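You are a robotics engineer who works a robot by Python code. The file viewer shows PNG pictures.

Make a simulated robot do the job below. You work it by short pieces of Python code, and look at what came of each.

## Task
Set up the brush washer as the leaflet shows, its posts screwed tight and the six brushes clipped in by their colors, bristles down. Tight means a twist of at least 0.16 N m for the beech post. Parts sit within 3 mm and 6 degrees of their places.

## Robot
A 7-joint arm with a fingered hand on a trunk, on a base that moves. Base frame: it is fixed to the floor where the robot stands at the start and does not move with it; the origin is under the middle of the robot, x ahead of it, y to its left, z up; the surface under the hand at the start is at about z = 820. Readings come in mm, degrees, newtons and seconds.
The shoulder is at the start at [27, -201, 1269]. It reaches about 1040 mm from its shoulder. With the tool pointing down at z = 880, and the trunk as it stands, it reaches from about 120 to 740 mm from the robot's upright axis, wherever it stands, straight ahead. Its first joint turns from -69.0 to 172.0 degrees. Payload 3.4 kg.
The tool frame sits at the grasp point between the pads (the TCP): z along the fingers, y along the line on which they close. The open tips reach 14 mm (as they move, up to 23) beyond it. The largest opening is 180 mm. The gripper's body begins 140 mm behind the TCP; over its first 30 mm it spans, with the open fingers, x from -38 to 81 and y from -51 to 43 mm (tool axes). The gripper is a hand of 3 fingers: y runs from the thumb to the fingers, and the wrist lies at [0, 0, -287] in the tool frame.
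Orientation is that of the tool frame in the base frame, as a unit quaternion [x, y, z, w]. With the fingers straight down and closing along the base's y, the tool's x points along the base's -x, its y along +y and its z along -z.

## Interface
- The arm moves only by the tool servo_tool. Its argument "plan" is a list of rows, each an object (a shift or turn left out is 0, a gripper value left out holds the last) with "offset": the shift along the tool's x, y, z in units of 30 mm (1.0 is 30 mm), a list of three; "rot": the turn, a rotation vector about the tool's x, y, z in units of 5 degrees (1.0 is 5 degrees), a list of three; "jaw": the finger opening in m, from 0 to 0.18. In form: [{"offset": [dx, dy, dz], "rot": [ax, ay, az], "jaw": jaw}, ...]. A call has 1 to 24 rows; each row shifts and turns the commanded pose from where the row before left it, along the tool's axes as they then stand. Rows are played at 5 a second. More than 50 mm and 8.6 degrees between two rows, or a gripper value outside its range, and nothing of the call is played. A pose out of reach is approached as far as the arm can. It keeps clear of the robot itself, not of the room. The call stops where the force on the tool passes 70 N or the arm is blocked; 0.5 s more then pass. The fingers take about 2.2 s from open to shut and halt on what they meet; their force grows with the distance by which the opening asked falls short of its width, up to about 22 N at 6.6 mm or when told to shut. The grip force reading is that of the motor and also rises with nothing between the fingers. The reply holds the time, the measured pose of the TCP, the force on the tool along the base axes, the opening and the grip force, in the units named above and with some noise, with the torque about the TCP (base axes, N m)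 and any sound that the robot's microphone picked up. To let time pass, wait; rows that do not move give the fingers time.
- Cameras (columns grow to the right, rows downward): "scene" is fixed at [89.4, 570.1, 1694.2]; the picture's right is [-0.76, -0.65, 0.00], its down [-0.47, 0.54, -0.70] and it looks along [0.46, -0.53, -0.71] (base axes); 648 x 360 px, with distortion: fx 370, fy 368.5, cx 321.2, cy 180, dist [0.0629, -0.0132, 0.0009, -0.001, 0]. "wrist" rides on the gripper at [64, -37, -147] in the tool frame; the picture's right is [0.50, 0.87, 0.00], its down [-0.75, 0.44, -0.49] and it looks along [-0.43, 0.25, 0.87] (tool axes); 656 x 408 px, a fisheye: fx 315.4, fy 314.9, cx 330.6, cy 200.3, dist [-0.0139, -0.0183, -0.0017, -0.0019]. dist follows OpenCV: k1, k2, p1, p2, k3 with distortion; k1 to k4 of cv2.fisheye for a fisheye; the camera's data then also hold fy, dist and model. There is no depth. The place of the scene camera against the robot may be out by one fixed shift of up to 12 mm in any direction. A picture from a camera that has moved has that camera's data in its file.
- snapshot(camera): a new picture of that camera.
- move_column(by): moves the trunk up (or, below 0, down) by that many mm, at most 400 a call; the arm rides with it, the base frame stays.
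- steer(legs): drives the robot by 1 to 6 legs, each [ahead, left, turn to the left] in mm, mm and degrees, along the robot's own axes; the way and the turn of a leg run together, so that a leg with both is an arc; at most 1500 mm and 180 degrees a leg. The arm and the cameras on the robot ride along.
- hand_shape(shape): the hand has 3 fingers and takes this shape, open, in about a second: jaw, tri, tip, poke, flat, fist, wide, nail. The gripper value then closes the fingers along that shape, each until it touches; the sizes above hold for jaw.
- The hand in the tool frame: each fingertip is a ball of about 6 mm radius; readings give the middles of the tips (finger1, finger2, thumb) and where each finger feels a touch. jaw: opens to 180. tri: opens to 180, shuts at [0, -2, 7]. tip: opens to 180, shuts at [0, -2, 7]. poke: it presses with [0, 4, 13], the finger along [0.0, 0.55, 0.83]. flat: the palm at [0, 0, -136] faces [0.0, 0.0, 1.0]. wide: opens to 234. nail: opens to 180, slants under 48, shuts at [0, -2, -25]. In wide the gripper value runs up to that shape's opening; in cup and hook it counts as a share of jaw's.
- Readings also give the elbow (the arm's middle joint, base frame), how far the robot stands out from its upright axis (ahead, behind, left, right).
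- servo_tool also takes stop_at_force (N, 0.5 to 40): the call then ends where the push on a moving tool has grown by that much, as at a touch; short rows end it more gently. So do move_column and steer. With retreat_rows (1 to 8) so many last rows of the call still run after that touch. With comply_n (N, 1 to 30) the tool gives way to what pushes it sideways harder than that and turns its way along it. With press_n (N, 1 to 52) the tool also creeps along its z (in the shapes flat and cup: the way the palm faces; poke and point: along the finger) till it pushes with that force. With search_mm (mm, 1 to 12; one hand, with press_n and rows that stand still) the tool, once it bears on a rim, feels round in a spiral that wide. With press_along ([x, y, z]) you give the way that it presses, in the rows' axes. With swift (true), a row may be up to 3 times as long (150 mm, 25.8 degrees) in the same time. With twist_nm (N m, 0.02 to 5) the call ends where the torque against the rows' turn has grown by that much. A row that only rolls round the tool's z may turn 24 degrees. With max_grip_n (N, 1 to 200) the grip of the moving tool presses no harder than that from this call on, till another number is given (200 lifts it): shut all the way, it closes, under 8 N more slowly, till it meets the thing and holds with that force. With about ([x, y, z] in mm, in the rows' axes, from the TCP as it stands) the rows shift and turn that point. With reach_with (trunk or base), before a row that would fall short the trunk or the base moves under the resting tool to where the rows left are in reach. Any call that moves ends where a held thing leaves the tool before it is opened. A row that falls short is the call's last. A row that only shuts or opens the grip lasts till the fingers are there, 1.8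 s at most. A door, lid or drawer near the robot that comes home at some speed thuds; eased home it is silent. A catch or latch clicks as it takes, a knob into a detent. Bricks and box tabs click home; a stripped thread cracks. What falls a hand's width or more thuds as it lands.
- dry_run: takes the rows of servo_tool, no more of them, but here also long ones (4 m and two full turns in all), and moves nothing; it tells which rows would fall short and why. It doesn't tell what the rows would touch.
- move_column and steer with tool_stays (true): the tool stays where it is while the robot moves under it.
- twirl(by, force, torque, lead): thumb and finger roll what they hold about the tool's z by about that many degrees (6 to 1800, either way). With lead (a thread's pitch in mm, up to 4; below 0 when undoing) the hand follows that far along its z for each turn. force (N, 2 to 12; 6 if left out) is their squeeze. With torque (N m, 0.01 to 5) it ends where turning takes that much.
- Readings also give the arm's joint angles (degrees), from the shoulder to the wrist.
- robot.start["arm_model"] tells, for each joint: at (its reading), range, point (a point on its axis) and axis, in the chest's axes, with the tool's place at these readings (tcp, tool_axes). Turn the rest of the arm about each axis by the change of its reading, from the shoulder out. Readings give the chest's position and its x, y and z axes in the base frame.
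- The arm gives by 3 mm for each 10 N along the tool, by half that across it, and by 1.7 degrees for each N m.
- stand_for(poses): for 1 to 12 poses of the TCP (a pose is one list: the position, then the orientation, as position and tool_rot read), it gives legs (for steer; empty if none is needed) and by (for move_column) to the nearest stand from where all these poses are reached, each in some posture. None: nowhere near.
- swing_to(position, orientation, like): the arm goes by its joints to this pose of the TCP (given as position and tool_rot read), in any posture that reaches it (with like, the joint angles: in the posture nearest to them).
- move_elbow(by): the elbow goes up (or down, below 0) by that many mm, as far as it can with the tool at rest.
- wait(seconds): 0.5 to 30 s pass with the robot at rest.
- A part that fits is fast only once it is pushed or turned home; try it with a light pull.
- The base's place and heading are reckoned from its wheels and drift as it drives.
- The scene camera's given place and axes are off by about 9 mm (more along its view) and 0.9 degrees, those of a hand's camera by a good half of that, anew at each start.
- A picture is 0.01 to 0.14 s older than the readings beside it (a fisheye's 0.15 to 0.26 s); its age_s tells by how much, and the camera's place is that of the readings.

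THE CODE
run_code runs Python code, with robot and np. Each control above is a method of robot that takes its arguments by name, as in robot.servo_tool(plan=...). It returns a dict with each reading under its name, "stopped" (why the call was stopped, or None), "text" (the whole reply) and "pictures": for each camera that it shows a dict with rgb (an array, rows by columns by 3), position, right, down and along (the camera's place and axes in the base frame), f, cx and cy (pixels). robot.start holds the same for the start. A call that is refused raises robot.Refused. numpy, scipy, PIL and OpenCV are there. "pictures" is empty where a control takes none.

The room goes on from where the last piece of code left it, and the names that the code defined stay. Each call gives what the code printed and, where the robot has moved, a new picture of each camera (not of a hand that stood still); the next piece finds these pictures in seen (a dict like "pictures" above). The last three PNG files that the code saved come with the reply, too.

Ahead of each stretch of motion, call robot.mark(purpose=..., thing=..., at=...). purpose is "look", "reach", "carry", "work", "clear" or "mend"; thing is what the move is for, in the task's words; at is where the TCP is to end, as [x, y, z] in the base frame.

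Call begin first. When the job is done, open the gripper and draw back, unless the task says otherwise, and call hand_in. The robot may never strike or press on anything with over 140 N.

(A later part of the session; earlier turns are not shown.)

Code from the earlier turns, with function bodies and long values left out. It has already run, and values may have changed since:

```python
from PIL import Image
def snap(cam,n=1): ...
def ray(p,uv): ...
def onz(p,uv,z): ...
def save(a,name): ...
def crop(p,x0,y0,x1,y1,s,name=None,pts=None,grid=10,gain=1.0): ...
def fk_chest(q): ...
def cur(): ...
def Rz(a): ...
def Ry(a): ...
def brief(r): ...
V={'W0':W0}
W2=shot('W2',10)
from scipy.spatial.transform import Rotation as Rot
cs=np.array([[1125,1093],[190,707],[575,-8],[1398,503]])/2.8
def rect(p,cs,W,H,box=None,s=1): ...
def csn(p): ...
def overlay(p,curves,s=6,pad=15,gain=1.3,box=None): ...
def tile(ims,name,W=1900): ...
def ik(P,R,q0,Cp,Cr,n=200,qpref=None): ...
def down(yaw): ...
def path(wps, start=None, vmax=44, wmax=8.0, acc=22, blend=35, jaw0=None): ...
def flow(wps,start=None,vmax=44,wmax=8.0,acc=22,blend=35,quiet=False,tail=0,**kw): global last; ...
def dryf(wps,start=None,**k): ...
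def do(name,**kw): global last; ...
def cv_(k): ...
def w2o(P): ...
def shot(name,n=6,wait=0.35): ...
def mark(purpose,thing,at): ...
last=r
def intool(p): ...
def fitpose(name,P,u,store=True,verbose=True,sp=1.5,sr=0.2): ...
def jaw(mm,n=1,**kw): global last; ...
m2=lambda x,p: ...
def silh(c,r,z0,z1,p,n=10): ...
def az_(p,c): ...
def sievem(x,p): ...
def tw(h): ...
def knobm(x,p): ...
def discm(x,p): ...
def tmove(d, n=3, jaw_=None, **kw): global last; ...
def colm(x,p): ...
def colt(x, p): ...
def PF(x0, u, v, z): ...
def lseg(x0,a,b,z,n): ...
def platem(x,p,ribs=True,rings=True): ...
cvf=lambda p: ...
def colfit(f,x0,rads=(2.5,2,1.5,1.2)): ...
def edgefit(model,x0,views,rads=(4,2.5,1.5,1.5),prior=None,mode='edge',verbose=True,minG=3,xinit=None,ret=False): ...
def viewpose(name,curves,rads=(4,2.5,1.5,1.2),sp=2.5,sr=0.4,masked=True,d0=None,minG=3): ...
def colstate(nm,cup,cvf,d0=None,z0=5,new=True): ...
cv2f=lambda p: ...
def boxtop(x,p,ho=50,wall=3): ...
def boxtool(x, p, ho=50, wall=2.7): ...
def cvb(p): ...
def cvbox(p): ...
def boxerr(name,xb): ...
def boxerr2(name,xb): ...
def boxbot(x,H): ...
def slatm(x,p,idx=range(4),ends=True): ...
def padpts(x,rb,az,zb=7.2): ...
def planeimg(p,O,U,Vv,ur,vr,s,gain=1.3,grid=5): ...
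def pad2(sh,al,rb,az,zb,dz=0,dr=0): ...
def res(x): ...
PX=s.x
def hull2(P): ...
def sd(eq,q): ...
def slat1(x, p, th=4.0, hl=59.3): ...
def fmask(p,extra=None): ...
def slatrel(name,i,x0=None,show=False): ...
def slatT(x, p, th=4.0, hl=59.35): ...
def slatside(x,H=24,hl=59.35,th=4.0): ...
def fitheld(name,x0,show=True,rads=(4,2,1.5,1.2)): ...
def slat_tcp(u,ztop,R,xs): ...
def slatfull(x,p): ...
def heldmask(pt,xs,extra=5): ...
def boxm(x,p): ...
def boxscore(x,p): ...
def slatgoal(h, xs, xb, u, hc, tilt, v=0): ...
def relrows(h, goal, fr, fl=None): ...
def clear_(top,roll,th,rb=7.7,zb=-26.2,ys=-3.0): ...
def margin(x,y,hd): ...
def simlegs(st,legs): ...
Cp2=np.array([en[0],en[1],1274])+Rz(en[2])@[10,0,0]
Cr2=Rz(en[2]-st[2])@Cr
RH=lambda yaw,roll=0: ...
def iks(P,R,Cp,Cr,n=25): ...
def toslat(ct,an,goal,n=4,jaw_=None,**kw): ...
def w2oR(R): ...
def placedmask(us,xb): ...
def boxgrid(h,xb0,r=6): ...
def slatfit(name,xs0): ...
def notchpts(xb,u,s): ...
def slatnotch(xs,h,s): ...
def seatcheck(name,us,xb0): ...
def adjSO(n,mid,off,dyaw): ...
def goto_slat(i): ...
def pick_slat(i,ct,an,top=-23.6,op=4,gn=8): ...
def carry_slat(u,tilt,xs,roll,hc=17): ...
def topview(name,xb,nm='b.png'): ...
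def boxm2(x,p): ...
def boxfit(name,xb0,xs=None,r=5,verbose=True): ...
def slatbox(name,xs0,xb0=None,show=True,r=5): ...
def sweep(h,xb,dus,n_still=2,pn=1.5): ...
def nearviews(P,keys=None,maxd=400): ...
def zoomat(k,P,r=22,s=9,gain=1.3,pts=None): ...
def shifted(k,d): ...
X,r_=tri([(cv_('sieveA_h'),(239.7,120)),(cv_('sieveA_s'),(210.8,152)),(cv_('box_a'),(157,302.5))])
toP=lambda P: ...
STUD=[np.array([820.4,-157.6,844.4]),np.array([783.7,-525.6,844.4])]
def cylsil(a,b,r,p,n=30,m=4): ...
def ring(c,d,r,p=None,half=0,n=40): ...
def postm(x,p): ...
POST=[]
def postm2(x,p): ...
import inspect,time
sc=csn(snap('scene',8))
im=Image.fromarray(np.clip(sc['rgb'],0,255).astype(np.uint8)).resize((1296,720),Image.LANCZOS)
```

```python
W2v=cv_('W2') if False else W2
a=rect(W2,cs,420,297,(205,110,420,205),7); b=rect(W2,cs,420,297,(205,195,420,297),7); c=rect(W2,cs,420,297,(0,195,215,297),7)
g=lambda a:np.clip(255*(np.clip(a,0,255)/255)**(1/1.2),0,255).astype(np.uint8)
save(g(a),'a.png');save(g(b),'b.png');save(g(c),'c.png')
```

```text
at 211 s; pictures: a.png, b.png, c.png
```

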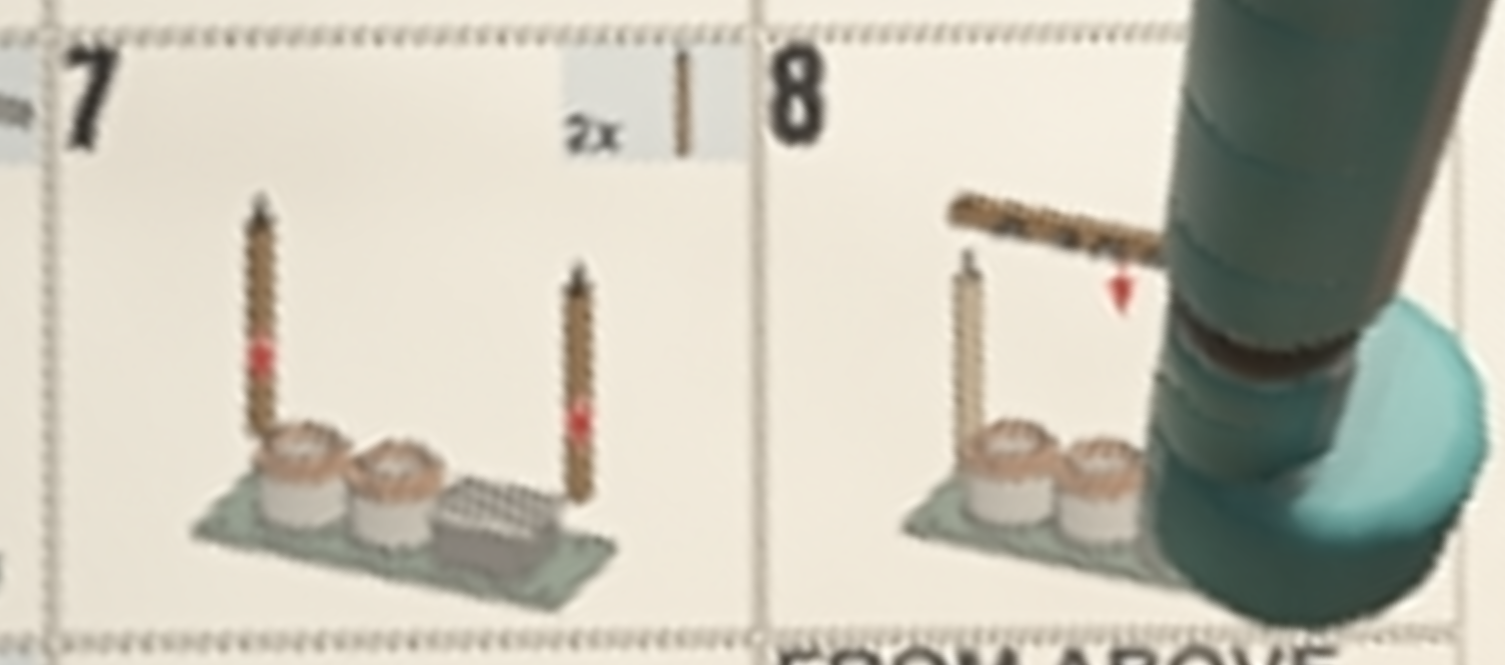

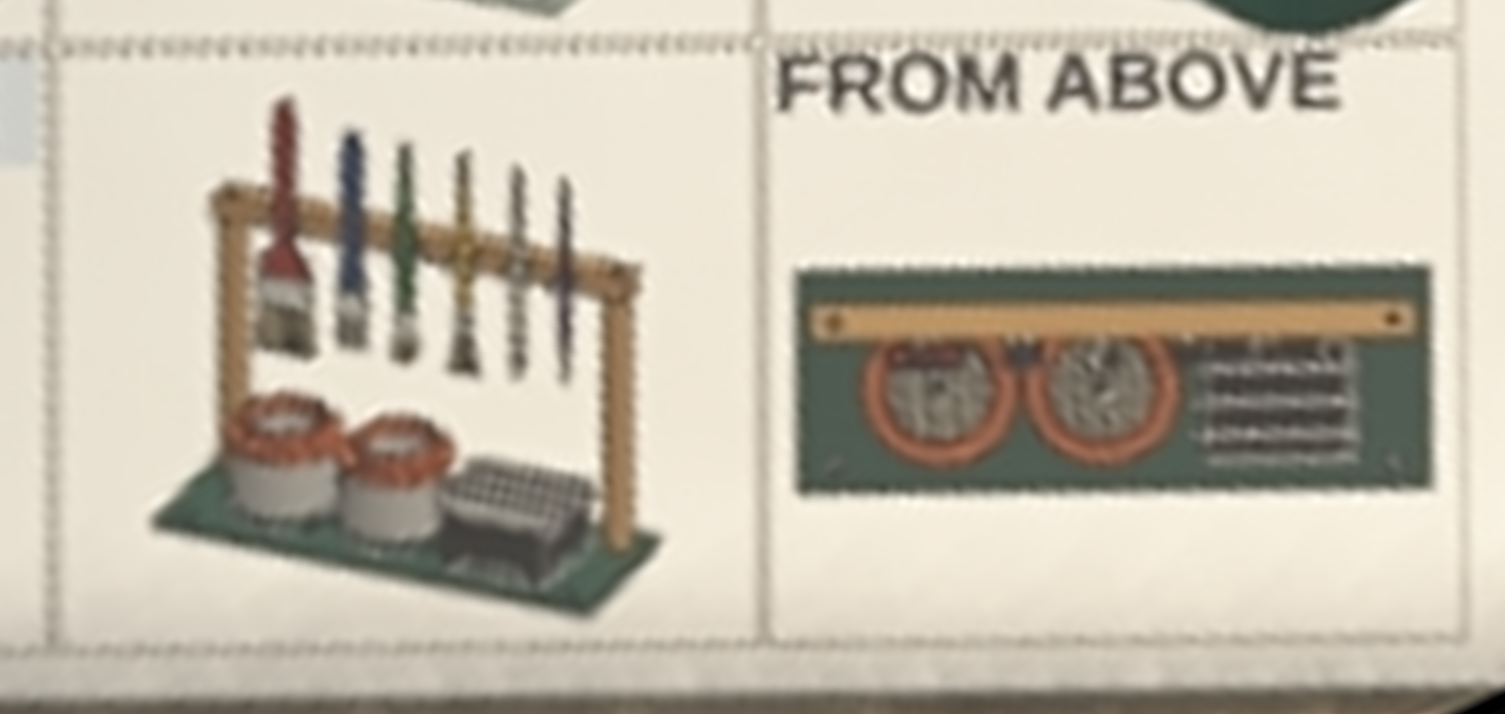

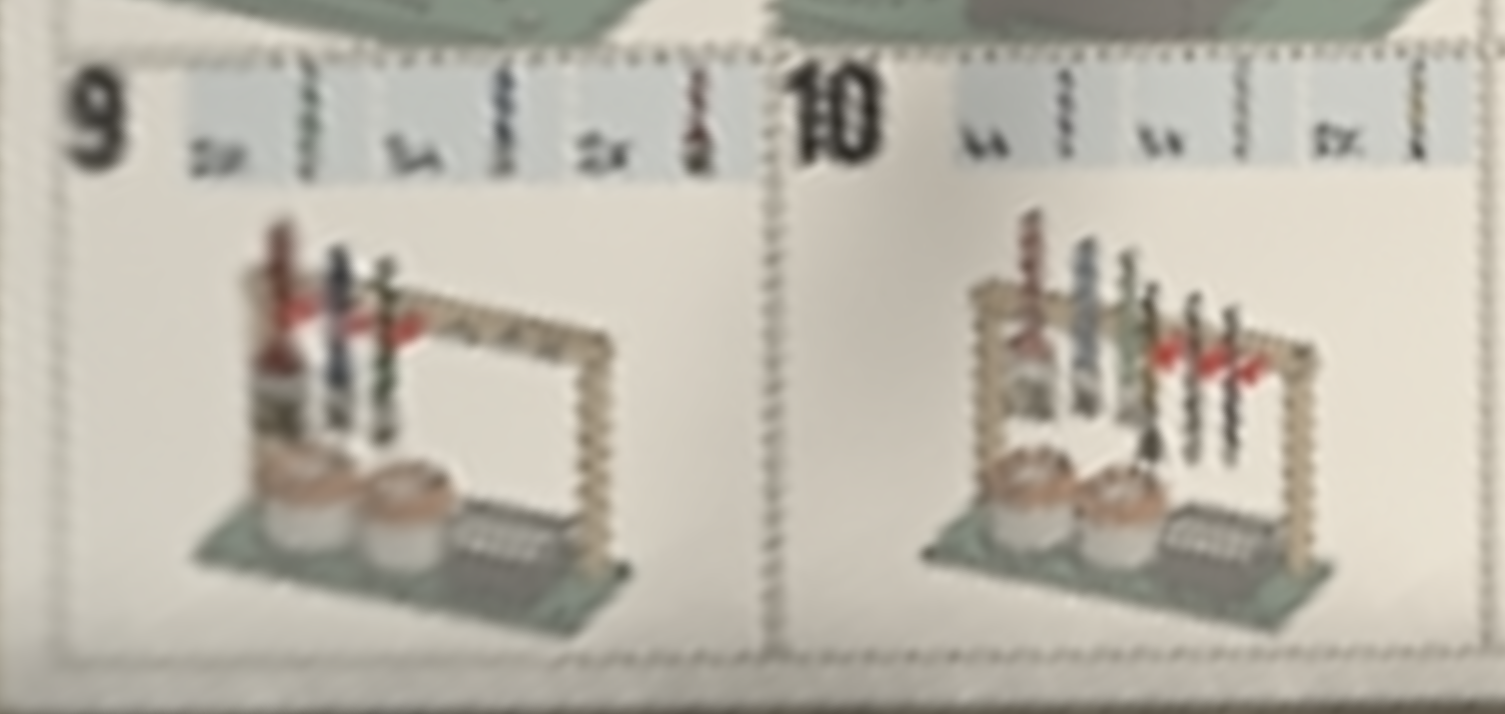

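```python
def onplane_az(f,uv,az):
    d=ray(f,np.array([uv],float))[0]; n=np.array([-np.sin(np.radians(az)),np.cos(np.radians(az)),0]); s=-(f['position']@n)/(d@n); P=f['position']+s*d
    return np.hypot(P[0],P[1]),P[2]
for k,a,b in [('sieveB_g',(150.5,179),(487.5,184.5)),('sl0_a',(78,170),(551.5,175.5))]:
    f=intool(V[k]); print(k,V[k]['rd']['opening'] if 'opening' in V[k]['rd'] else V[k]['rd'].keys(),np.round(onplane_az(f,a,-90),1),np.round(onplane_az(f,b,30),1))
print(PX)
print(onz(sc,np.array([[451,122.]]),0))
ims=[crop(V['sieveB_g'],0,0,656,408,1.4,grid=50),crop(V['sl0_a'],0,0,656,408,1.4,grid=50),crop(sc,380,0,500,140,6,grid=10,gain=1.6)]
tile(ims,'a.png')
print(nearviews(np.array([390,200,830.])))
```

```text
sieveB_g 33.4 [ 68.2 -62.7] [ 63.7 -60.9]
sl0_a 26.3 [ 90.5 -78.1] [ 83.4 -73.1]
[ 6.01481268  4.25112372 18.35192765 11.46004755  8.00089704 12.1516715
 31.66741328 58.57044344 -0.05580622 -0.85810259 -0.28830371]
[[  793.72914335 -1781.78487825     0.        ]]
[(352, 'sl3_g', array([216., 380.]), array([ 410., -118.,  979.])), (352, 'sl3_c', array([216., 380.]), array([ 409., -118.,  979.])), (352, 'sl3_c2', array([216., 377.]), array([ 410., -117.,  981.])), (353, 'sl3_g3', array([217., 378.]), array([ 410., -118.,  980.])), (353, 'sl3_c3', array([217., 378.]), array([ 410., -118.,  980.])), (353, 'sl3_d', array([217., 374.]), array([ 409., -117.,  985.])), (356, 'sl2_g', array([242., 386.]), array([ 439., -120.,  979.])), (357, 'sl2_c', array([241., 386.]), array([ 438., -120.,  979.])), (359, 'box_g', array([643., 132.]), array([ 502.,  -87., 1015.])), (359, 'sl2_d', array([242., 383.]), array([ 439., -121.,  983.])), (359, 'sl3_b2', array([219., 367.]), array([ 410., -118.,  996.])), (365, 'sl3_b', array([222., 357.]), array([ 410., -117., 1009.])),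 (366, 'sl1_g', array([266., 395.]), array([ 468., -125.,  979.])), (366, 'sl1_c', array([266., 395.]), array([ 468., -125.,  979.])), (366, 'sl2_b2', array([244., 376.]), array([ 440., -123.,  995.])), (372, 'sl1_b', array([268., 378.]), array([ 467., -121., 1001.])), (374, 'sl0_d', array([293., 399.]), array([ 498., -125.,  981.])), (375, 'sl2_b', array([247., 362.]), array([ 440., -123., 1013.])), (384, 'sl0_b', array([292., 384.]), array([ 496., -127., 1002.])), (385, 'box_a', array([618., 120.]), array([ 500.,  -89., 1059.])), (394, 'W1', array([475.,  28.]), array([ 453.,   74., 1198.]))]
at 211 s; pictures: a.png
```

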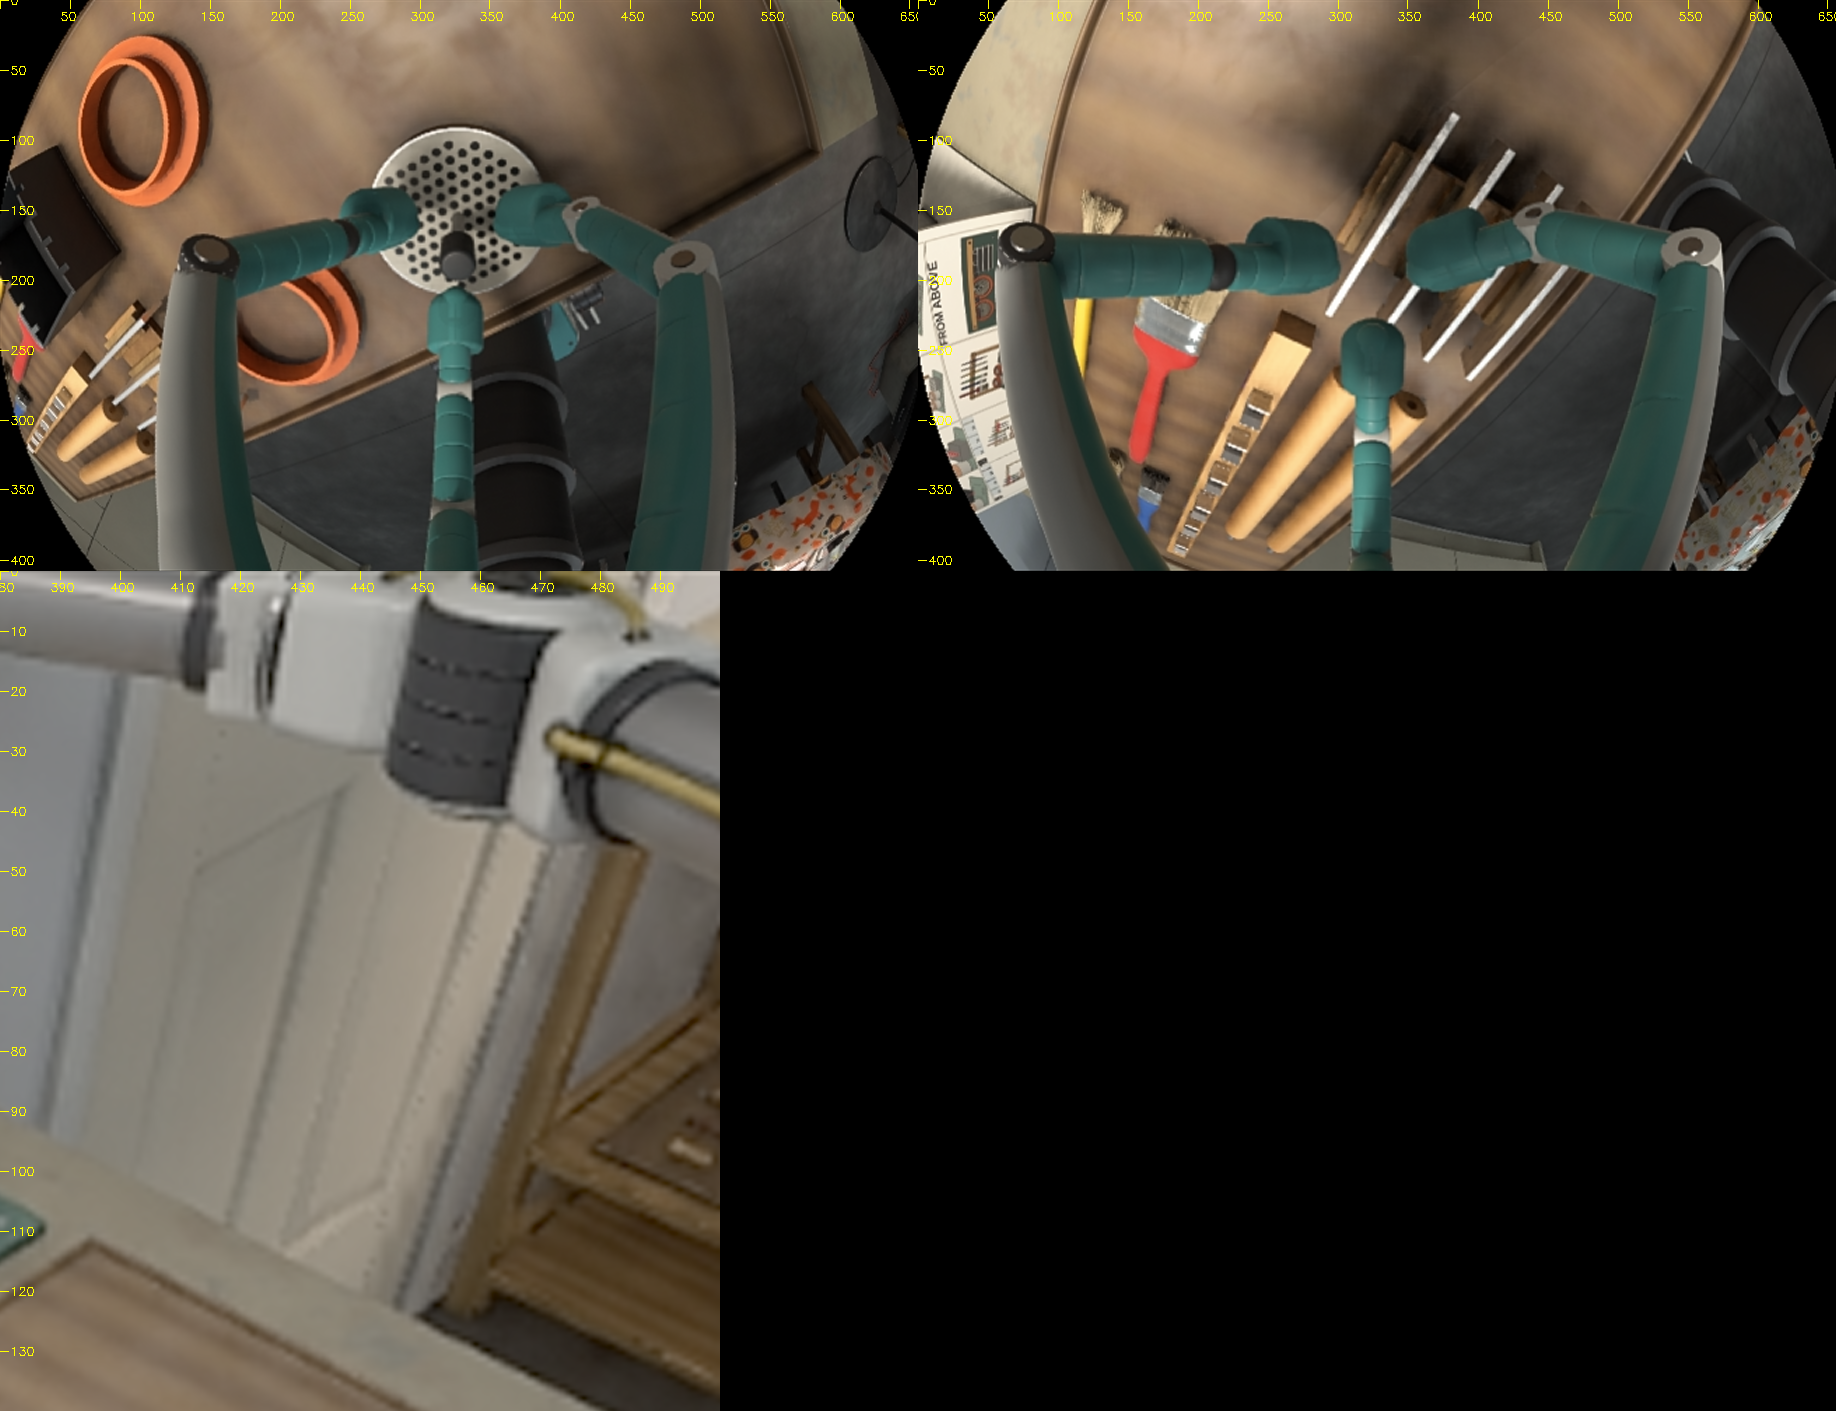

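```python
def postdir(P): return np.array([-np.sin(np.radians(P[3])),np.cos(np.radians(P[3])),0])
print(POST)
PB=POST[1]; GL=175
gB=np.array(PB[:3])+postdir(PB)*GL; Rg=down(270+PB[3]); tcpB=gB+Rg[:,1]*7.9
hov=w2o(np.r_[tcpB[:2],945]); Rh=w2oR(Rg); print(hov,Rh.round(2))
p0,R0=cur()
wps=[(p0+[-5,0,75],R0),(np.array([600,-120,1010.]),down(175)),(hov,Rh)]
r=dryf(wps)
def qtrack(wps,q0,start=None,**k):
    p,R=start if start else cur(); rows=path(wps,(p,R),**k); q=np.array(q0,float); out=[]
    for row in rows:
        p=p+R@np.array(row['offset'])*30; R=R@Rot.from_rotvec(np.radians(np.array(row['rot'])*5)).as_matrix()
        q,e,el=ik(p,R,q,Cp2,Cr2); out.append((p,q,e,el))
    return out
q0=last['joint angles'] if 'joint angles' in last else None
print([k for k in last.keys()])
```

```text
[array([443.47147047,  53.5784135 , 835.6359598 ,  -4.54252208,
       255.1536132 ,  12.38817837,  27.06011124,   2.24781813]), array([397.26560298,  57.53062994, 835.3719827 ,  -4.58832772,
       254.58617326,  12.33167416,  27.277386  ,   2.29535077])]
[417.83560896 236.41275764 945.        ] [[ 0.07  1.    0.  ]
 [ 1.   -0.07  0.  ]
 [ 0.    0.   -1.  ]]
10 rows; every row is in reach
['stopped', 'text', 'time_s', 'position', 'tool_rot', 'force', 'wrist_torque', 'opening', 'gripper_force', 'shape', 'fingertips', 'joint angles', 'elbow', "joints allow a turn about the tool's z of", 'trunk travel left (down, up)', 'robot x, y, heading', 'stands out', 'chest position', 'chest axes', 'pictures']
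at 211 s; pictures: scene, wrist
```

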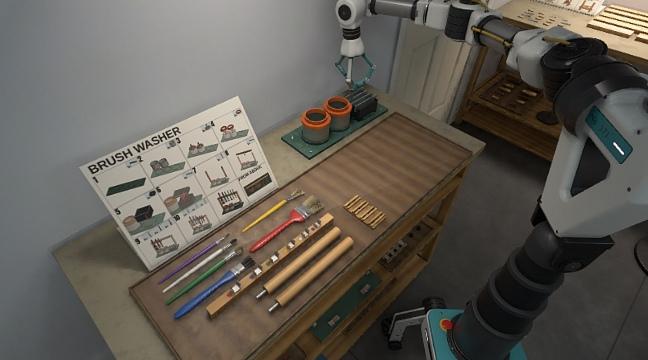

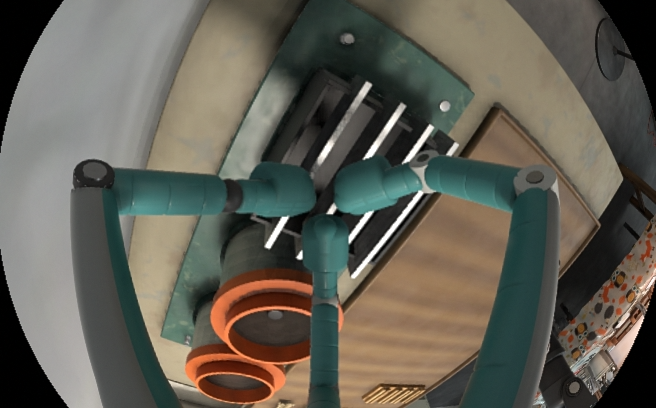

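```python
q0=last['joint angles']
def show(tr,every=3):
    for i,(p,q,e,el) in enumerate(tr):
        if i%every==0 or i==len(tr)-1 or e>3e-3: print(i,p.round(0),q.round(0),'err %.3f'%e,'elbow',el.round(0))
tr=qtrack(wps,q0); show(tr,5)
qh=tr[-1][1]
S=w2o(np.r_[STUD[1][:2],1045])
Rm=Rot.from_matrix([Rh,RH(20)]); 
wps2=[(hov+[0,0,60],Rh),(np.array([560,100,1090.]),Rh@Ry(45) if False else Rz(-20)@Rh@Rot.from_rotvec([0,np.radians(45),0]).as_matrix()),(np.array([680,-200,1130.]),RH(35)),(S+[0,0,60],RH(10)),(S,RH(10))]
print((Rh@Rot.from_rotvec([0,np.radians(90),0]).as_matrix()).round(2))
tr2=qtrack(wps2,qh,(hov,Rh)); show(tr2,3)
for h in (20,0,-30):
    print(h,[(round(a[0]),a[1].round(0),a[2].round(0)) for a in iks(S-[0,0,30],RH(h),Cp2,Cr2,12)[:4]])
```

```text
0 [ 774. -442.  931.] [ 64.  76. -61.  44. -97.  96.  11.] err 0.000 elbow [ 466. -507. 1234.]
5 [ 715. -338.  993.] [ 67.  81. -60.  72. -95. 101.   5.] err 0.000 elbow [ 452. -530. 1252.]
10 [ 642. -199. 1004.] [ 69.  74. -59.  91. -95. 101.  -9.] err 0.000 elbow [ 474. -497. 1239.]
15 [566. -54. 998.] [ 72.  58. -62.  97. -99. 103. -27.] err 0.000 elbow [ 512. -399. 1213.]
20 [488.  99. 970.] [  75.   36.  -68.   89. -104.  102.  -52.] err 0.000 elbow [ 518. -251. 1193.]
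25 [418. 236. 945.] [  78.   15.  -74.   71. -107.   98.  -82.] err 0.000 elbow [ 473. -114. 1194.]
[[ 0.    1.    0.07]
 [ 0.   -0.07  1.  ]
 [ 1.    0.   -0.  ]]
0 [418. 236. 967.] [  79.   15.  -73.   72. -106.   99.  -82.] err 0.000 elbow [ 475. -112. 1205.]
3 [ 467.  189. 1034.] [  79.   32.  -66.   93. -106.   93.  -74.] err 0.000 elbow [ 517. -221. 1215.]
6 [ 536.  123. 1076.] [  71.   55.  -57.  112. -110.   75.  -68.] err 0.000 elbow [ 515. -380. 1206.]
9 [ 592.   20. 1101.] [  58.   81.  -51.  127. -122.   49.  -54.] err 0.000 elbow [ 446. -537. 1246.]
12 [ 640. -101. 1117.] [  85.  104.  -89.  139. -162.   32.  -19.] err 0.000 elbow [ 342. -630. 1281.]
15 [ 688. -223. 1128.] [ 127.  131. -125.  132. -162.   17.  -40.] err 0.000 elbow [ 206. -649. 1124.]
18 [ 729. -347. 1118.] [ 120.  135. -116.  124. -161.   11.  -39.] err 0.000 elbow [ 165. -660. 1139.]
21 [ 771. -471. 1109.] [ 118.  136. -113.  112. -161.    6.  -38.] err 0.000 elbow [ 155. -664. 1148.]
24 [ 787. -518. 1045.] [ 126.  139. -120.  102. -164.    0.  -42.] err 0.000 elbow [ 157. -647. 1107.]
20 [(42, array([ 18., 105., -92.,  83., -77., -69., -73.]), array([ 371., -604., 1341.])), (39, array([ 13., 107., -82., 105., 113.,  72.,  85.]), array([ 377., -596., 1355.])), (21, array([-45.,  37.,  43.,  98.,  17.,  12., 127.]), array([ 155., -617., 1055.])), (21, array([-45.,  38.,  43.,  98.,  19.,  12., 125.]), array([ 155., -618., 1057.]))]
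0 [(40, array([  43.,  105., -107.,   99.,  -53.,  -67., -102.]), array([ 346., -625., 1320.])), (32, array([-16.,  15.,  49., 112.,  20., -20.,  94.]), array([ 155., -447.,  918.])), (18, array([-27.,  23.,  43., 102., -29.,  -9., 154.]), array([ 144., -520.,  958.])), (12, array([-54.,  43.,  51., 114., 149.,  26.,   4.]), array([ 169., -646., 1107.]))]
-30 [(22, array([  11.,   94.,  -67.,  108.,  -15.,  -93., -125.]), array([ 401., -587., 1274.])), (22, array([   9.,   94.,  -65.,  108.,  -15.,  -93., -125.]), array([ 402., -586., 1274.])), (22, array([  -8.,   95.,  -50.,  108.,  -14.,  -93., -123.]), array([ 408., -580., 1283.])), (19, array([-19.,  29.,  39., 117., 145.,  56., -28.]), array([ 204., -513.,  958.]))]
at 211 s; pictures: none, as the robot has not moved
```

```python
def longrows(poses,start=None):
    p,R=start if start else cur(); rows=[]
    for p1,R1 in poses:
        p1=np.array(p1,float); rows.append({'offset':(R.T@(p1-p)/30).tolist(),'rot':(np.degrees(Rot.from_matrix(R.T@R1).as_rotvec())/5).tolist()}); p,R=p1,R1
    return rows
def dryl(poses):
    r=robot.dry_run(plan=longrows(poses)); print(r['text'].split('\nfingertips')[0][:900]); return r
r=dryl([w[:2] for w in wps+wps2]+[(S,RH(-30))])
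def fkw(q,Cp=None,Cr=None):
    Cp=Cp2 if Cp is None else Cp; Cr=Cr2 if Cr is None else Cr
    p,Rt,pts,axs=fk_chest(np.array(q,float)); return Cp+Cr@p,Cr@Rt,Cp+pts@Cr.T
qa=tr2[2][1]; 
for qb in ([18,105,-92,83,-77,-69,-73],[43,105,-107,99,-53,-67,-102]):
    qb,e,el=ik(S+[0,0,80],RH(15),qb,Cp2,Cr2); print(qa.round(0),qb.round(0),e)
    for s in np.linspace(0,1,11):
        p,R,pts=fkw(qa+(qb-qa)*s); print('  tcp',p.round(0),'z',R[:,2].round(2),'foot',(p-175*R[:,0]).round(0),'pin',(p+107*R[:,0]).round(0),'el',pts[3].round(0))
print(last['chest position'],Cp2)
```

```text
would fall short: row 9 (row 9: joint 2, 5 at its end (1 is at the shoulder); short by 1.0 mm and 31.0 degrees; another posture of the arm reaches the last pose; with reach_with the robot looks for a place from which the rows are in reach)
[  81.   24.  -69.   84. -105.   98.  -77.] [ 20. 120. -87.  97. -72. -62. -76.] 6.057745117896858e-06
  tcp [ 444.  211. 1021.] z [ 0.04  0.14 -0.99] foot [421.  40. 996.] pin [ 458.  316. 1036.] el [ 503. -168. 1219.]
  tcp [482. 201. 962.] z [-0.04  0.29 -0.96] foot [434.  40. 915.] pin [511. 300. 990.] el [ 515. -234. 1188.]
  tcp [525. 176. 912.] z [-0.05  0.43 -0.9 ] foot [450.  32. 848.] pin [571. 264. 952.] el [ 515. -304. 1167.]
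  tcp [574. 132. 872.] z [ 0.    0.55 -0.83] foot [473.  13. 793.] pin [635. 205. 921.] el [ 505. -373. 1158.]
  tcp [626.  69. 844.] z [ 0.12  0.63 -0.77] foot [507. -21. 752.] pin [698. 123. 901.] el [ 486. -439. 1163.]
  tcp [679. -15. 831.] z [ 0.29  0.66 -0.7 ] foot [552. -72. 725.] pin [756.  19. 897.] el [ 462. -498. 1183.]
  tcp [ 727. -116.  838.] z [ 0.48  0.62 -0.62] foot [ 604. -143.  716.] pin [ 802. -100.  913.] el [ 433. -547. 1215.]
  tcp [ 765. -228.  869.] z [ 0.66  0.54 -0.52] foot [ 659. -231.  730.] pin [ 830. -227.  954.] el [ 404. -584. 1259.]
  tcp [ 789. -341.  928.] z [ 0.82  0.44 -0.38] foot [ 711. -331.  771.] pin [ 837. -347. 1023.] el [ 375. -605. 1312.]
  tcp [ 797. -442. 1015.] z [ 0.92  0.33 -0.21] foot [ 755. -432.  845.] pin [ 823. -449. 1118.] el [ 349. -611. 1371.]
  tcp [ 787. -518. 1125.] z [ 0.97  0.26 -0.  ] foot [ 787. -518.  950.] pin [ 787. -518. 1232.] el [ 327. -600. 1432.]
[  81.   24.  -69.   84. -105.   98.  -77.] [ 43. 120. -96.  97. -80. -50. -80.] 0.00042925848238828797
  tcp [ 444.  211. 1021.] z [ 0.04  0.14 -0.99] foot [421.  40. 996.] pin [ 458.  316. 1036.] el [ 503. -168. 1219.]
  tcp [494. 200. 976.] z [ 0.    0.28 -0.96] foot [450.  38. 928.] pin [ 521.  300. 1004.] el [ 517. -232. 1201.]
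  tcp [548. 175. 938.] z [ 0.01  0.41 -0.91] foot [481.  27. 871.] pin [588. 265. 979.] el [ 521. -299. 1189.]
  tcp [603. 133. 909.] z [ 0.08  0.52 -0.85] foot [517.   7. 824.] pin [655. 211. 961.] el [ 514. -365. 1186.]
  tcp [658.  75. 891.] z [ 0.19  0.6  -0.78] foot [558. -26. 789.] pin [719. 137. 953.] el [ 498. -429. 1191.]
  tcp [711.  -1. 885.] z [ 0.33  0.64 -0.7 ] foot [604. -74. 767.] pin [776.  44. 957.] el [ 473. -488. 1205.]
  tcp [757. -93. 894.] z [ 0.49  0.63 -0.6 ] foot [ 653. -139.  761.] pin [821. -65. 975.] el [ 442. -540. 1229.]
  tcp [ 791. -197.  921.] z [ 0.66  0.57 -0.49] foot [ 700. -219.  773.] pin [ 847. -184. 1011.] el [ 406. -582. 1261.]
  tcp [ 810. -308.  968.] z [ 0.8   0.48 -0.35] foot [ 742. -313.  807.] pin [ 852. -306. 1066.] el [ 365. -614. 1301.]
  tcp [ 810. -419. 1036.] z [ 0.91  0.37 -0.19] foot [ 773. -416.  865.] pin [ 832. -420. 1141.] el [ 323. -633. 1346.]
  tcp [ 787. -518. 1125.] z [ 0.97  0.26 -0.  ] foot [ 787. -518.  950.] pin [ 787. -518. 1232.] el [ 280. -640. 1394.]
[5.5, -164.3, 1280.8] [   5.7135925 -158.635518  1274.       ]
at 211 s; pictures: scene, wrist
```

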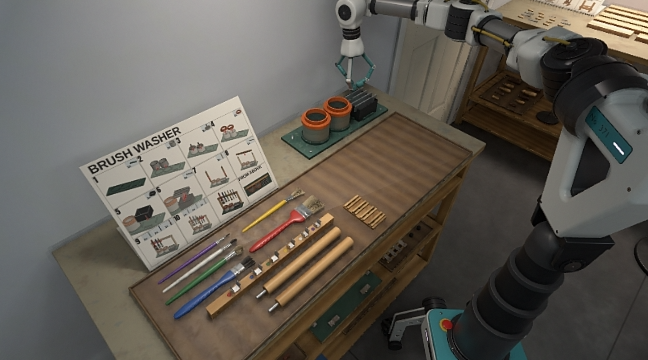

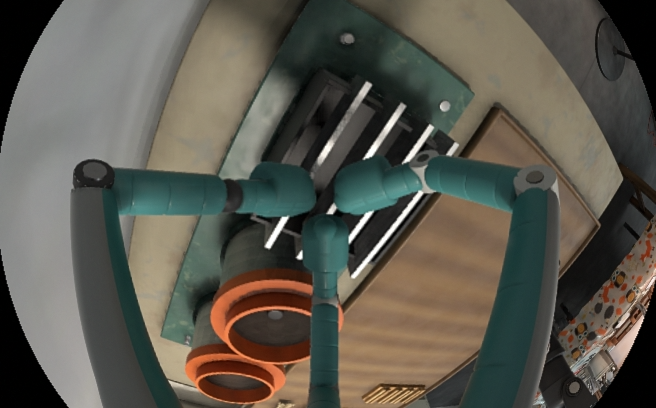

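```python
def pit(h,a):  # tool pitched a degrees up from straight down, toward heading h; tool x up/ahead
    return RH(h)@Rot.from_rotvec([0,np.radians(a-90),0]).as_matrix()
print(np.abs(pit(85.8,0)-Rh).max())
tailp=[(S,RH(20)),(S-[0,0,30],RH(20)),(S-[0,0,30],RH(-20)),(S-[0,0,30]-70*RH(-20)[:,2],RH(-20)),(S+[-60,20,80],pit(-10,45)),(S+[0,0,120],pit(0,0)),(S+[0,0,40],pit(0,0))]
for h1,h2,h3 in [(85,70,50),(95,80,55),(105,90,60),(115,95,65)]:
    w=[(hov+[0,0,20],Rh),(np.array([470,230,1010.]),pit((86+h1)/2,45)),(np.array([520,200,1060.]),pit(h1,90)),(np.array([650,40,1110.]),RH(h2)),(np.array([740,-220,1130.]),RH(h3)),(S+[0,0,60],RH(20))]
    print('----',h1,h2,h3); t_=qtrack(w+tailp[:3],qh,(hov,Rh)); show(t_,4)
    dryl([x[:2] for x in wps+w+tailp])
```

```text
0.0008730190294848617
---- 85 70 50
0 [419. 236. 964.] [  79.   15.  -73.   72. -106.   99.  -82.] err 0.000 elbow [ 476. -114. 1203.]
4 [455. 232. 997.] [  69.   37.  -64.   99. -111.   73.  -80.] err 0.000 elbow [ 513. -263. 1165.]
8 [ 491.  217. 1031.] [  51.   54.  -56.  109. -114.   34.  -87.] err 0.000 elbow [ 488. -395. 1127.]
12 [ 539.  177. 1067.] [  61.   65.  -82.  105. -113.  -16.  -85.] err 0.000 elbow [ 488. -447. 1179.]
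16 [ 644.   44. 1108.] [  63.   83.  -82.  107. -114.  -19.  -76.] err 0.000 elbow [ 442. -542. 1239.]
20 [ 705. -119. 1122.] [  60.  100.  -84.  108. -114.  -27.  -70.] err 0.000 elbow [ 367. -613. 1296.]
24 [ 750. -286. 1124.] [  60.  112.  -91.  103. -111.  -35.  -68.] err 0.000 elbow [ 303. -646. 1335.]
28 [ 777. -458. 1110.] [  62.  119. -102.   95. -102.  -41.  -71.] err 0.000 elbow [ 261. -660. 1344.]
32 [ 787. -518. 1015.] [  71.  111. -124.   86.  -87.  -52.  -82.] err 0.000 elbow [ 297. -653. 1295.]
36 [ 787. -518. 1015.] [  82.  103. -135.  106.  -36.  -75. -126.] err 0.000 elbow [ 336. -634. 1262.]
37 [ 787. -518. 1015.] [  83.  101. -136.  106.  -31.  -80. -128.] err 0.000 elbow [ 349. -625. 1258.]
every row is in reach
---- 95 80 55
0 [419. 236. 964.] [  79.   15.  -73.   72. -106.   99.  -82.] err 0.000 elbow [ 476. -114. 1203.]
4 [455. 232. 997.] [  69.   37.  -63.   97. -109.   73.  -85.] err 0.000 elbow [ 512. -264. 1163.]
8 [ 491.  218. 1031.] [  48.   52.  -53.  104.  -96.   34. -110.] err 0.001 elbow [ 482. -393. 1114.]
12 [ 538.  178. 1067.] [  17.   42.  -25.   98.  -53.   29. -171.] err 0.000 elbow [ 385. -418.  997.]
16 [ 644.   45. 1107.] [   3.   52.   -6.  101.  -45.   29. -171.] err 0.000 elbow [ 367. -505. 1036.]
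20 [ 705. -118. 1122.] [ -22.   51.   23.  105.  -42.   28. -172.] err 0.000 elbow [ 293. -577. 1051.]
24 [ 750. -285. 1125.] [ -36.   44.   43.  103.  -43.   27. -171.] err 0.000 elbow [ 221. -605. 1052.]
28 [ 777. -457. 1110.] [ -40.   37.   54.   98.  -44.   21. -172.] err 0.000 elbow [ 170. -609. 1045.]
32 [ 787. -518. 1015.] [ -22.   24.   58.   88.  -65.   29. -172.] err 0.000 elbow [ 169. -512.  953.]
36 [ 787. -518. 1015.] [ -37.   40.   28.  103.  -52.  -45. -166.] err 0.000 elbow [ 189. -596. 1031.]
37 [ 787. -518. 1015.] [ -34.   40.   25.  104.  -50.  -51. -169.] err 0.000 elbow [ 200. -587. 1023.]
every row is in reach
---- 105 90 60
0 [419. 236. 964.] [  79.   15.  -73.   72. -106.   99.  -82.] err 0.000 elbow [ 476. -114. 1203.]
4 [455. 232. 997.] [  68.   37.  -62.   95. -106.   73.  -91.] err 0.000 elbow [ 511. -263. 1161.]
8 [ 490.  218. 1030.] [  46.   50.  -49.   98.  -84.   40. -126.] err 0.001 elbow [ 478. -381. 1099.]
12 [ 535.  181. 1066.] [  22.   35.  -20.   88.  -57.   49. -171.] err 0.000 elbow [ 388. -374.  984.]
16 [ 641.   49. 1106.] [  11.   46.   -4.   91.  -50.   49. -170.] err 0.000 elbow [ 381. -462. 1017.]
20 [ 703. -114. 1122.] [ -14.   49.   23.   97.  -47.   42. -169.] err 0.000 elbow [ 309. -550. 1032.]
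24 [ 750. -283. 1125.] [ -29.   43.   44.   98.  -49.   37. -167.] err 0.000 elbow [ 234. -586. 1032.]
28 [ 777. -456. 1110.] [ -36.   36.   56.   96.  -53.   27. -166.] err 0.000 elbow [ 176. -593. 1026.]
32 [ 787. -518. 1015.] [ -21.   24.   58.   87.  -66.   29. -172.] err 0.000 elbow [ 170. -510.  952.]
36 [ 787. -518. 1015.] [ -37.   40.   28.  103.  -52.  -45. -166.] err 0.000 elbow [ 190. -597. 1033.]
37 [ 787. -518. 1015.] [ -34.   40.   25.  104.  -50.  -51. -169.] err 0.000 elbow [ 200. -587. 1024.]
every row is in reach
---- 115 95 65
0 [418. 236. 964.] [  79.   15.  -73.   72. -106.   99.  -82.] err 0.000 elbow [ 475. -114. 1203.]
4 [453. 232. 995.] [  69.   36.  -62.   93. -104.   74.  -95.] err 0.000 elbow [ 511. -256. 1161.]
8 [ 487.  220. 1027.] [  48.   47.  -48.   93.  -80.   49. -133.] err 0.001 elbow [ 481. -361. 1097.]
12 [ 524.  194. 1060.] [  28.   23.   -9.   74.  -68.   73. -171.] err 0.000 elbow [ 382. -291.  970.]
16 [ 626.   70. 1101.] [  19.   34.    5.   83.  -65.   68. -165.] err 0.000 elbow [ 379. -383.  979.]
20 [ 694.  -86. 1120.] [   2.   39.   25.   90.  -62.   62. -162.] err 0.000 elbow [ 332. -473.  985.]
24 [ 745. -250. 1127.] [ -12.   38.   45.   91.  -63.   57. -160.] err 0.000 elbow [ 275. -523.  988.]
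28 [ 771. -420. 1113.] [ -21.   32.   61.   93.  -70.   45. -157.] err 0.000 elbow [ 208. -539.  978.]
32 [ 787. -518. 1032.] [ -17.   24.   64.   85.  -72.   40. -168.] err 0.000 elbow [ 190. -500.  948.]
36 [ 787. -518. 1015.] [  -7.   10.   65.  102. -130.   21. -126.] err 0.000 elbow [ 172. -398.  902.]
38 [ 787. -518. 1015.] [   9.   -0.   71.  107. -150.   23. -125.] err 0.000 elbow [ 208. -282.  894.]
every row is in reach
at 211 s; pictures: scene, wrist
```

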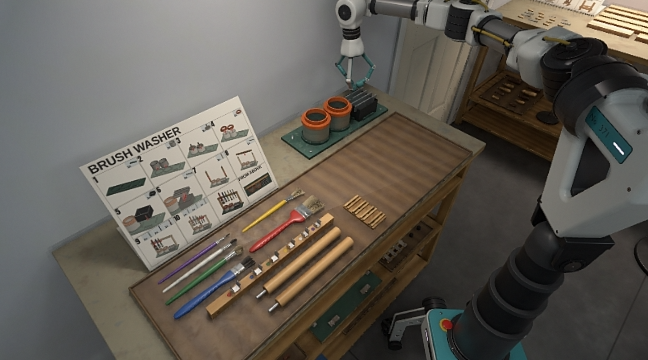

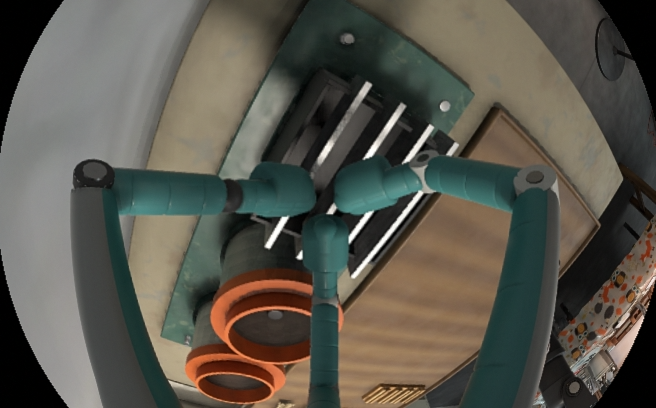

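```python
mark('reach','beech post',w2o(np.r_[tcpB[:2],830]))
p0,R0=cur()
wps=[(p0+[-5,0,75],R0),(np.array([600,-120,1010.]),down(175)),(hov+[0,0,-15],Rh)]
r=flow(wps,vmax=48,wmax=8.4)
r=do('hand_shape',shape='tip')
h=shot('pB_a')
crop(h,0,0,656,408,2.4,'a.png',grid=50)
print(last['text'])
```

```text
t 218.1 stopped: None | pos [417.0, 238.2, 930.3] z [ 0.006 -0.003 -1.   ] y [ 0.997 -0.078  0.006] F [0.2, 0.5, -0.3] T [0.02, 0.01, -0.03] open 10.7 gf 0.0
   q [77.3, 14.3, -74.4, 71.1, -107.1, 96.8, -81.8] tips [[9.9, 5.5, -24.7], [-9.9, 6.5, -25.4], [0.5, -11.7, -25.4]]
    {"joints allow a turn about the tool's z of": [260.0, -90.0]}
t 219.0 stopped: None | pos [416.9, 238.2, 930.3] z [ 0.004 -0.002 -1.   ] y [ 0.997 -0.078  0.004] F [-0.6, -0.3, -0.7] T [-0.01, 0.0, 0.03] open 176.8 gf 0.1
   q [77.3, 14.4, -74.4, 71.1, -107.1, 96.8, -81.8] tips [[82.2, 48.6, 7.0], [-83.0, 48.0, 6.6], [0.3, -93.6, 8.1]]
time_s: 219.0
position: [416.9, 238.2, 930.3]
tool_rot: [0.734, 0.679, 0.001, 0.002]
force: [-0.6, -0.3, -0.7]
wrist_torque: [-0.01, 0.0, 0.03]
opening: 176.8
gripper_force: 0.1
shape: tip
fingertips: [[82.2, 48.6, 7.0], [-83.0, 48.0, 6.6], [0.3, -93.6, 8.1]]
joint angles: [77.3, 14.4, -74.4, 71.1, -107.1, 96.8, -81.8]
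elbow: [469.8, -114.6, 1190.4]
trunk travel left (down, up): [-379.0, 163.0]
robot x, y, heading: [-4.5, -161.2, 39.6]
stands out: [686.0, 279.0, 258.0, 351.0]
chest position: [4.5, -157.3, 1271.7]
chest axes: [[0.7682, 0.6397, -0.026], [-0.6399, 0.7685, 0.0023], [0.0214, 0.0149, 0.9997]]
at 219 s; pictures: scene, wrist, a.png
```

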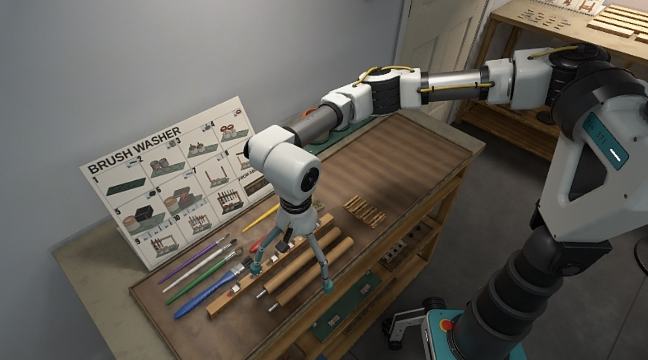

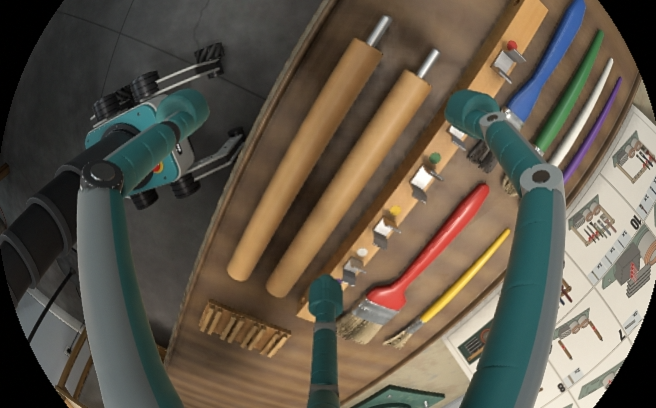

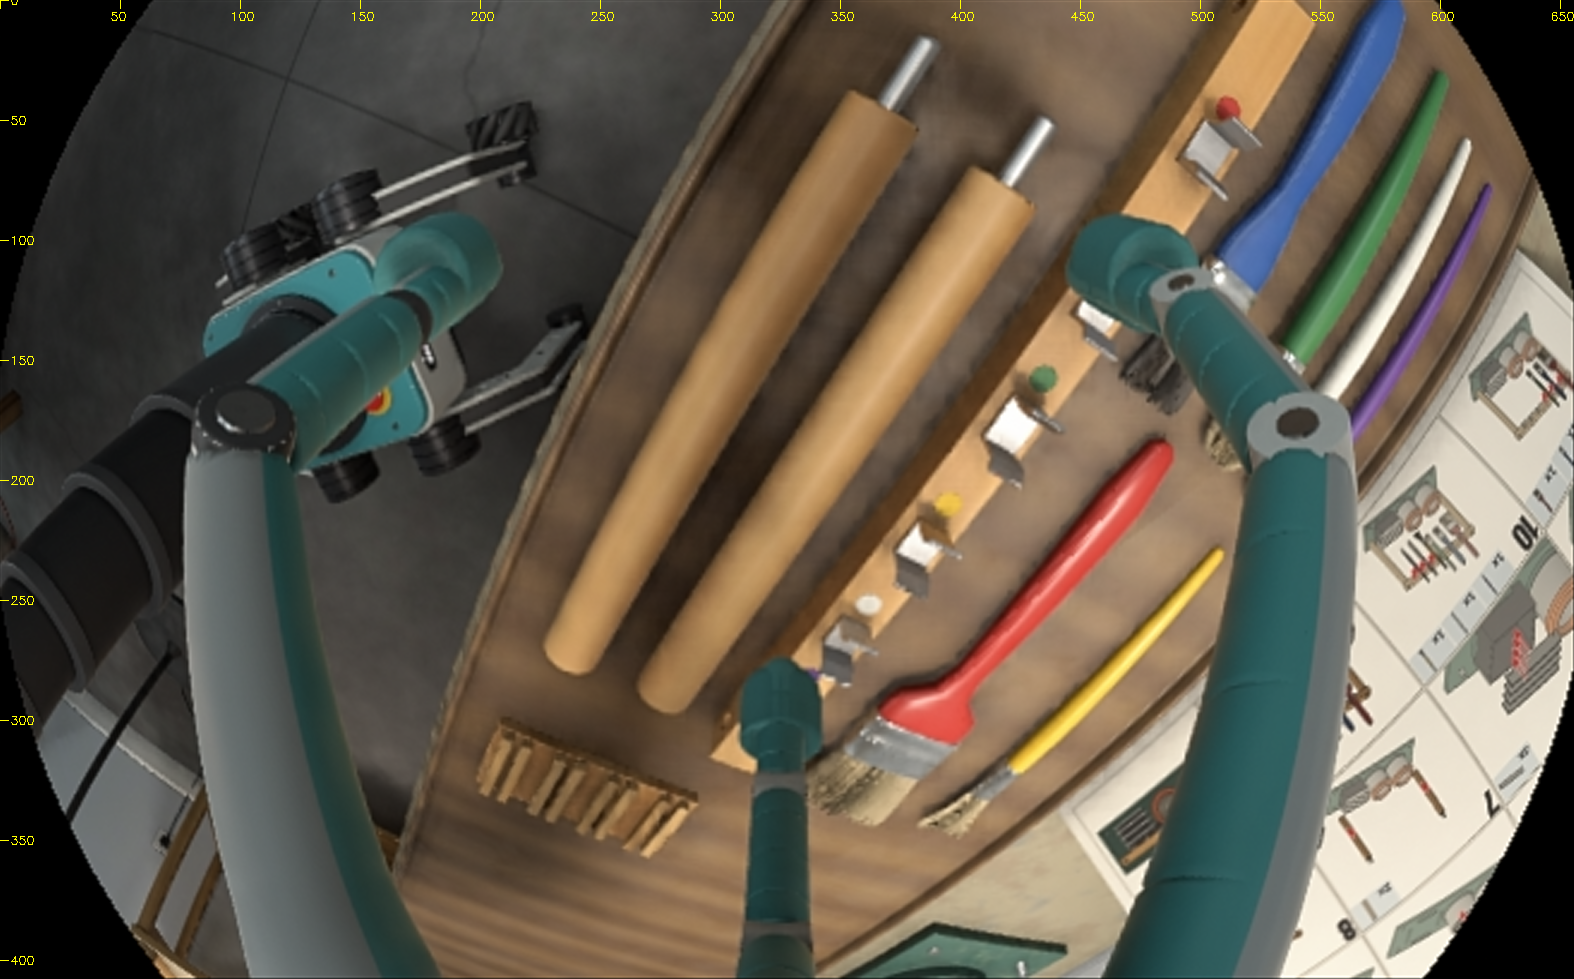

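```python
tile([overlay(h,postm2(POST[0],h)+postm2(POST[1],h),4)],'a.png')
```

```text
at 219 s; pictures: a.png
```

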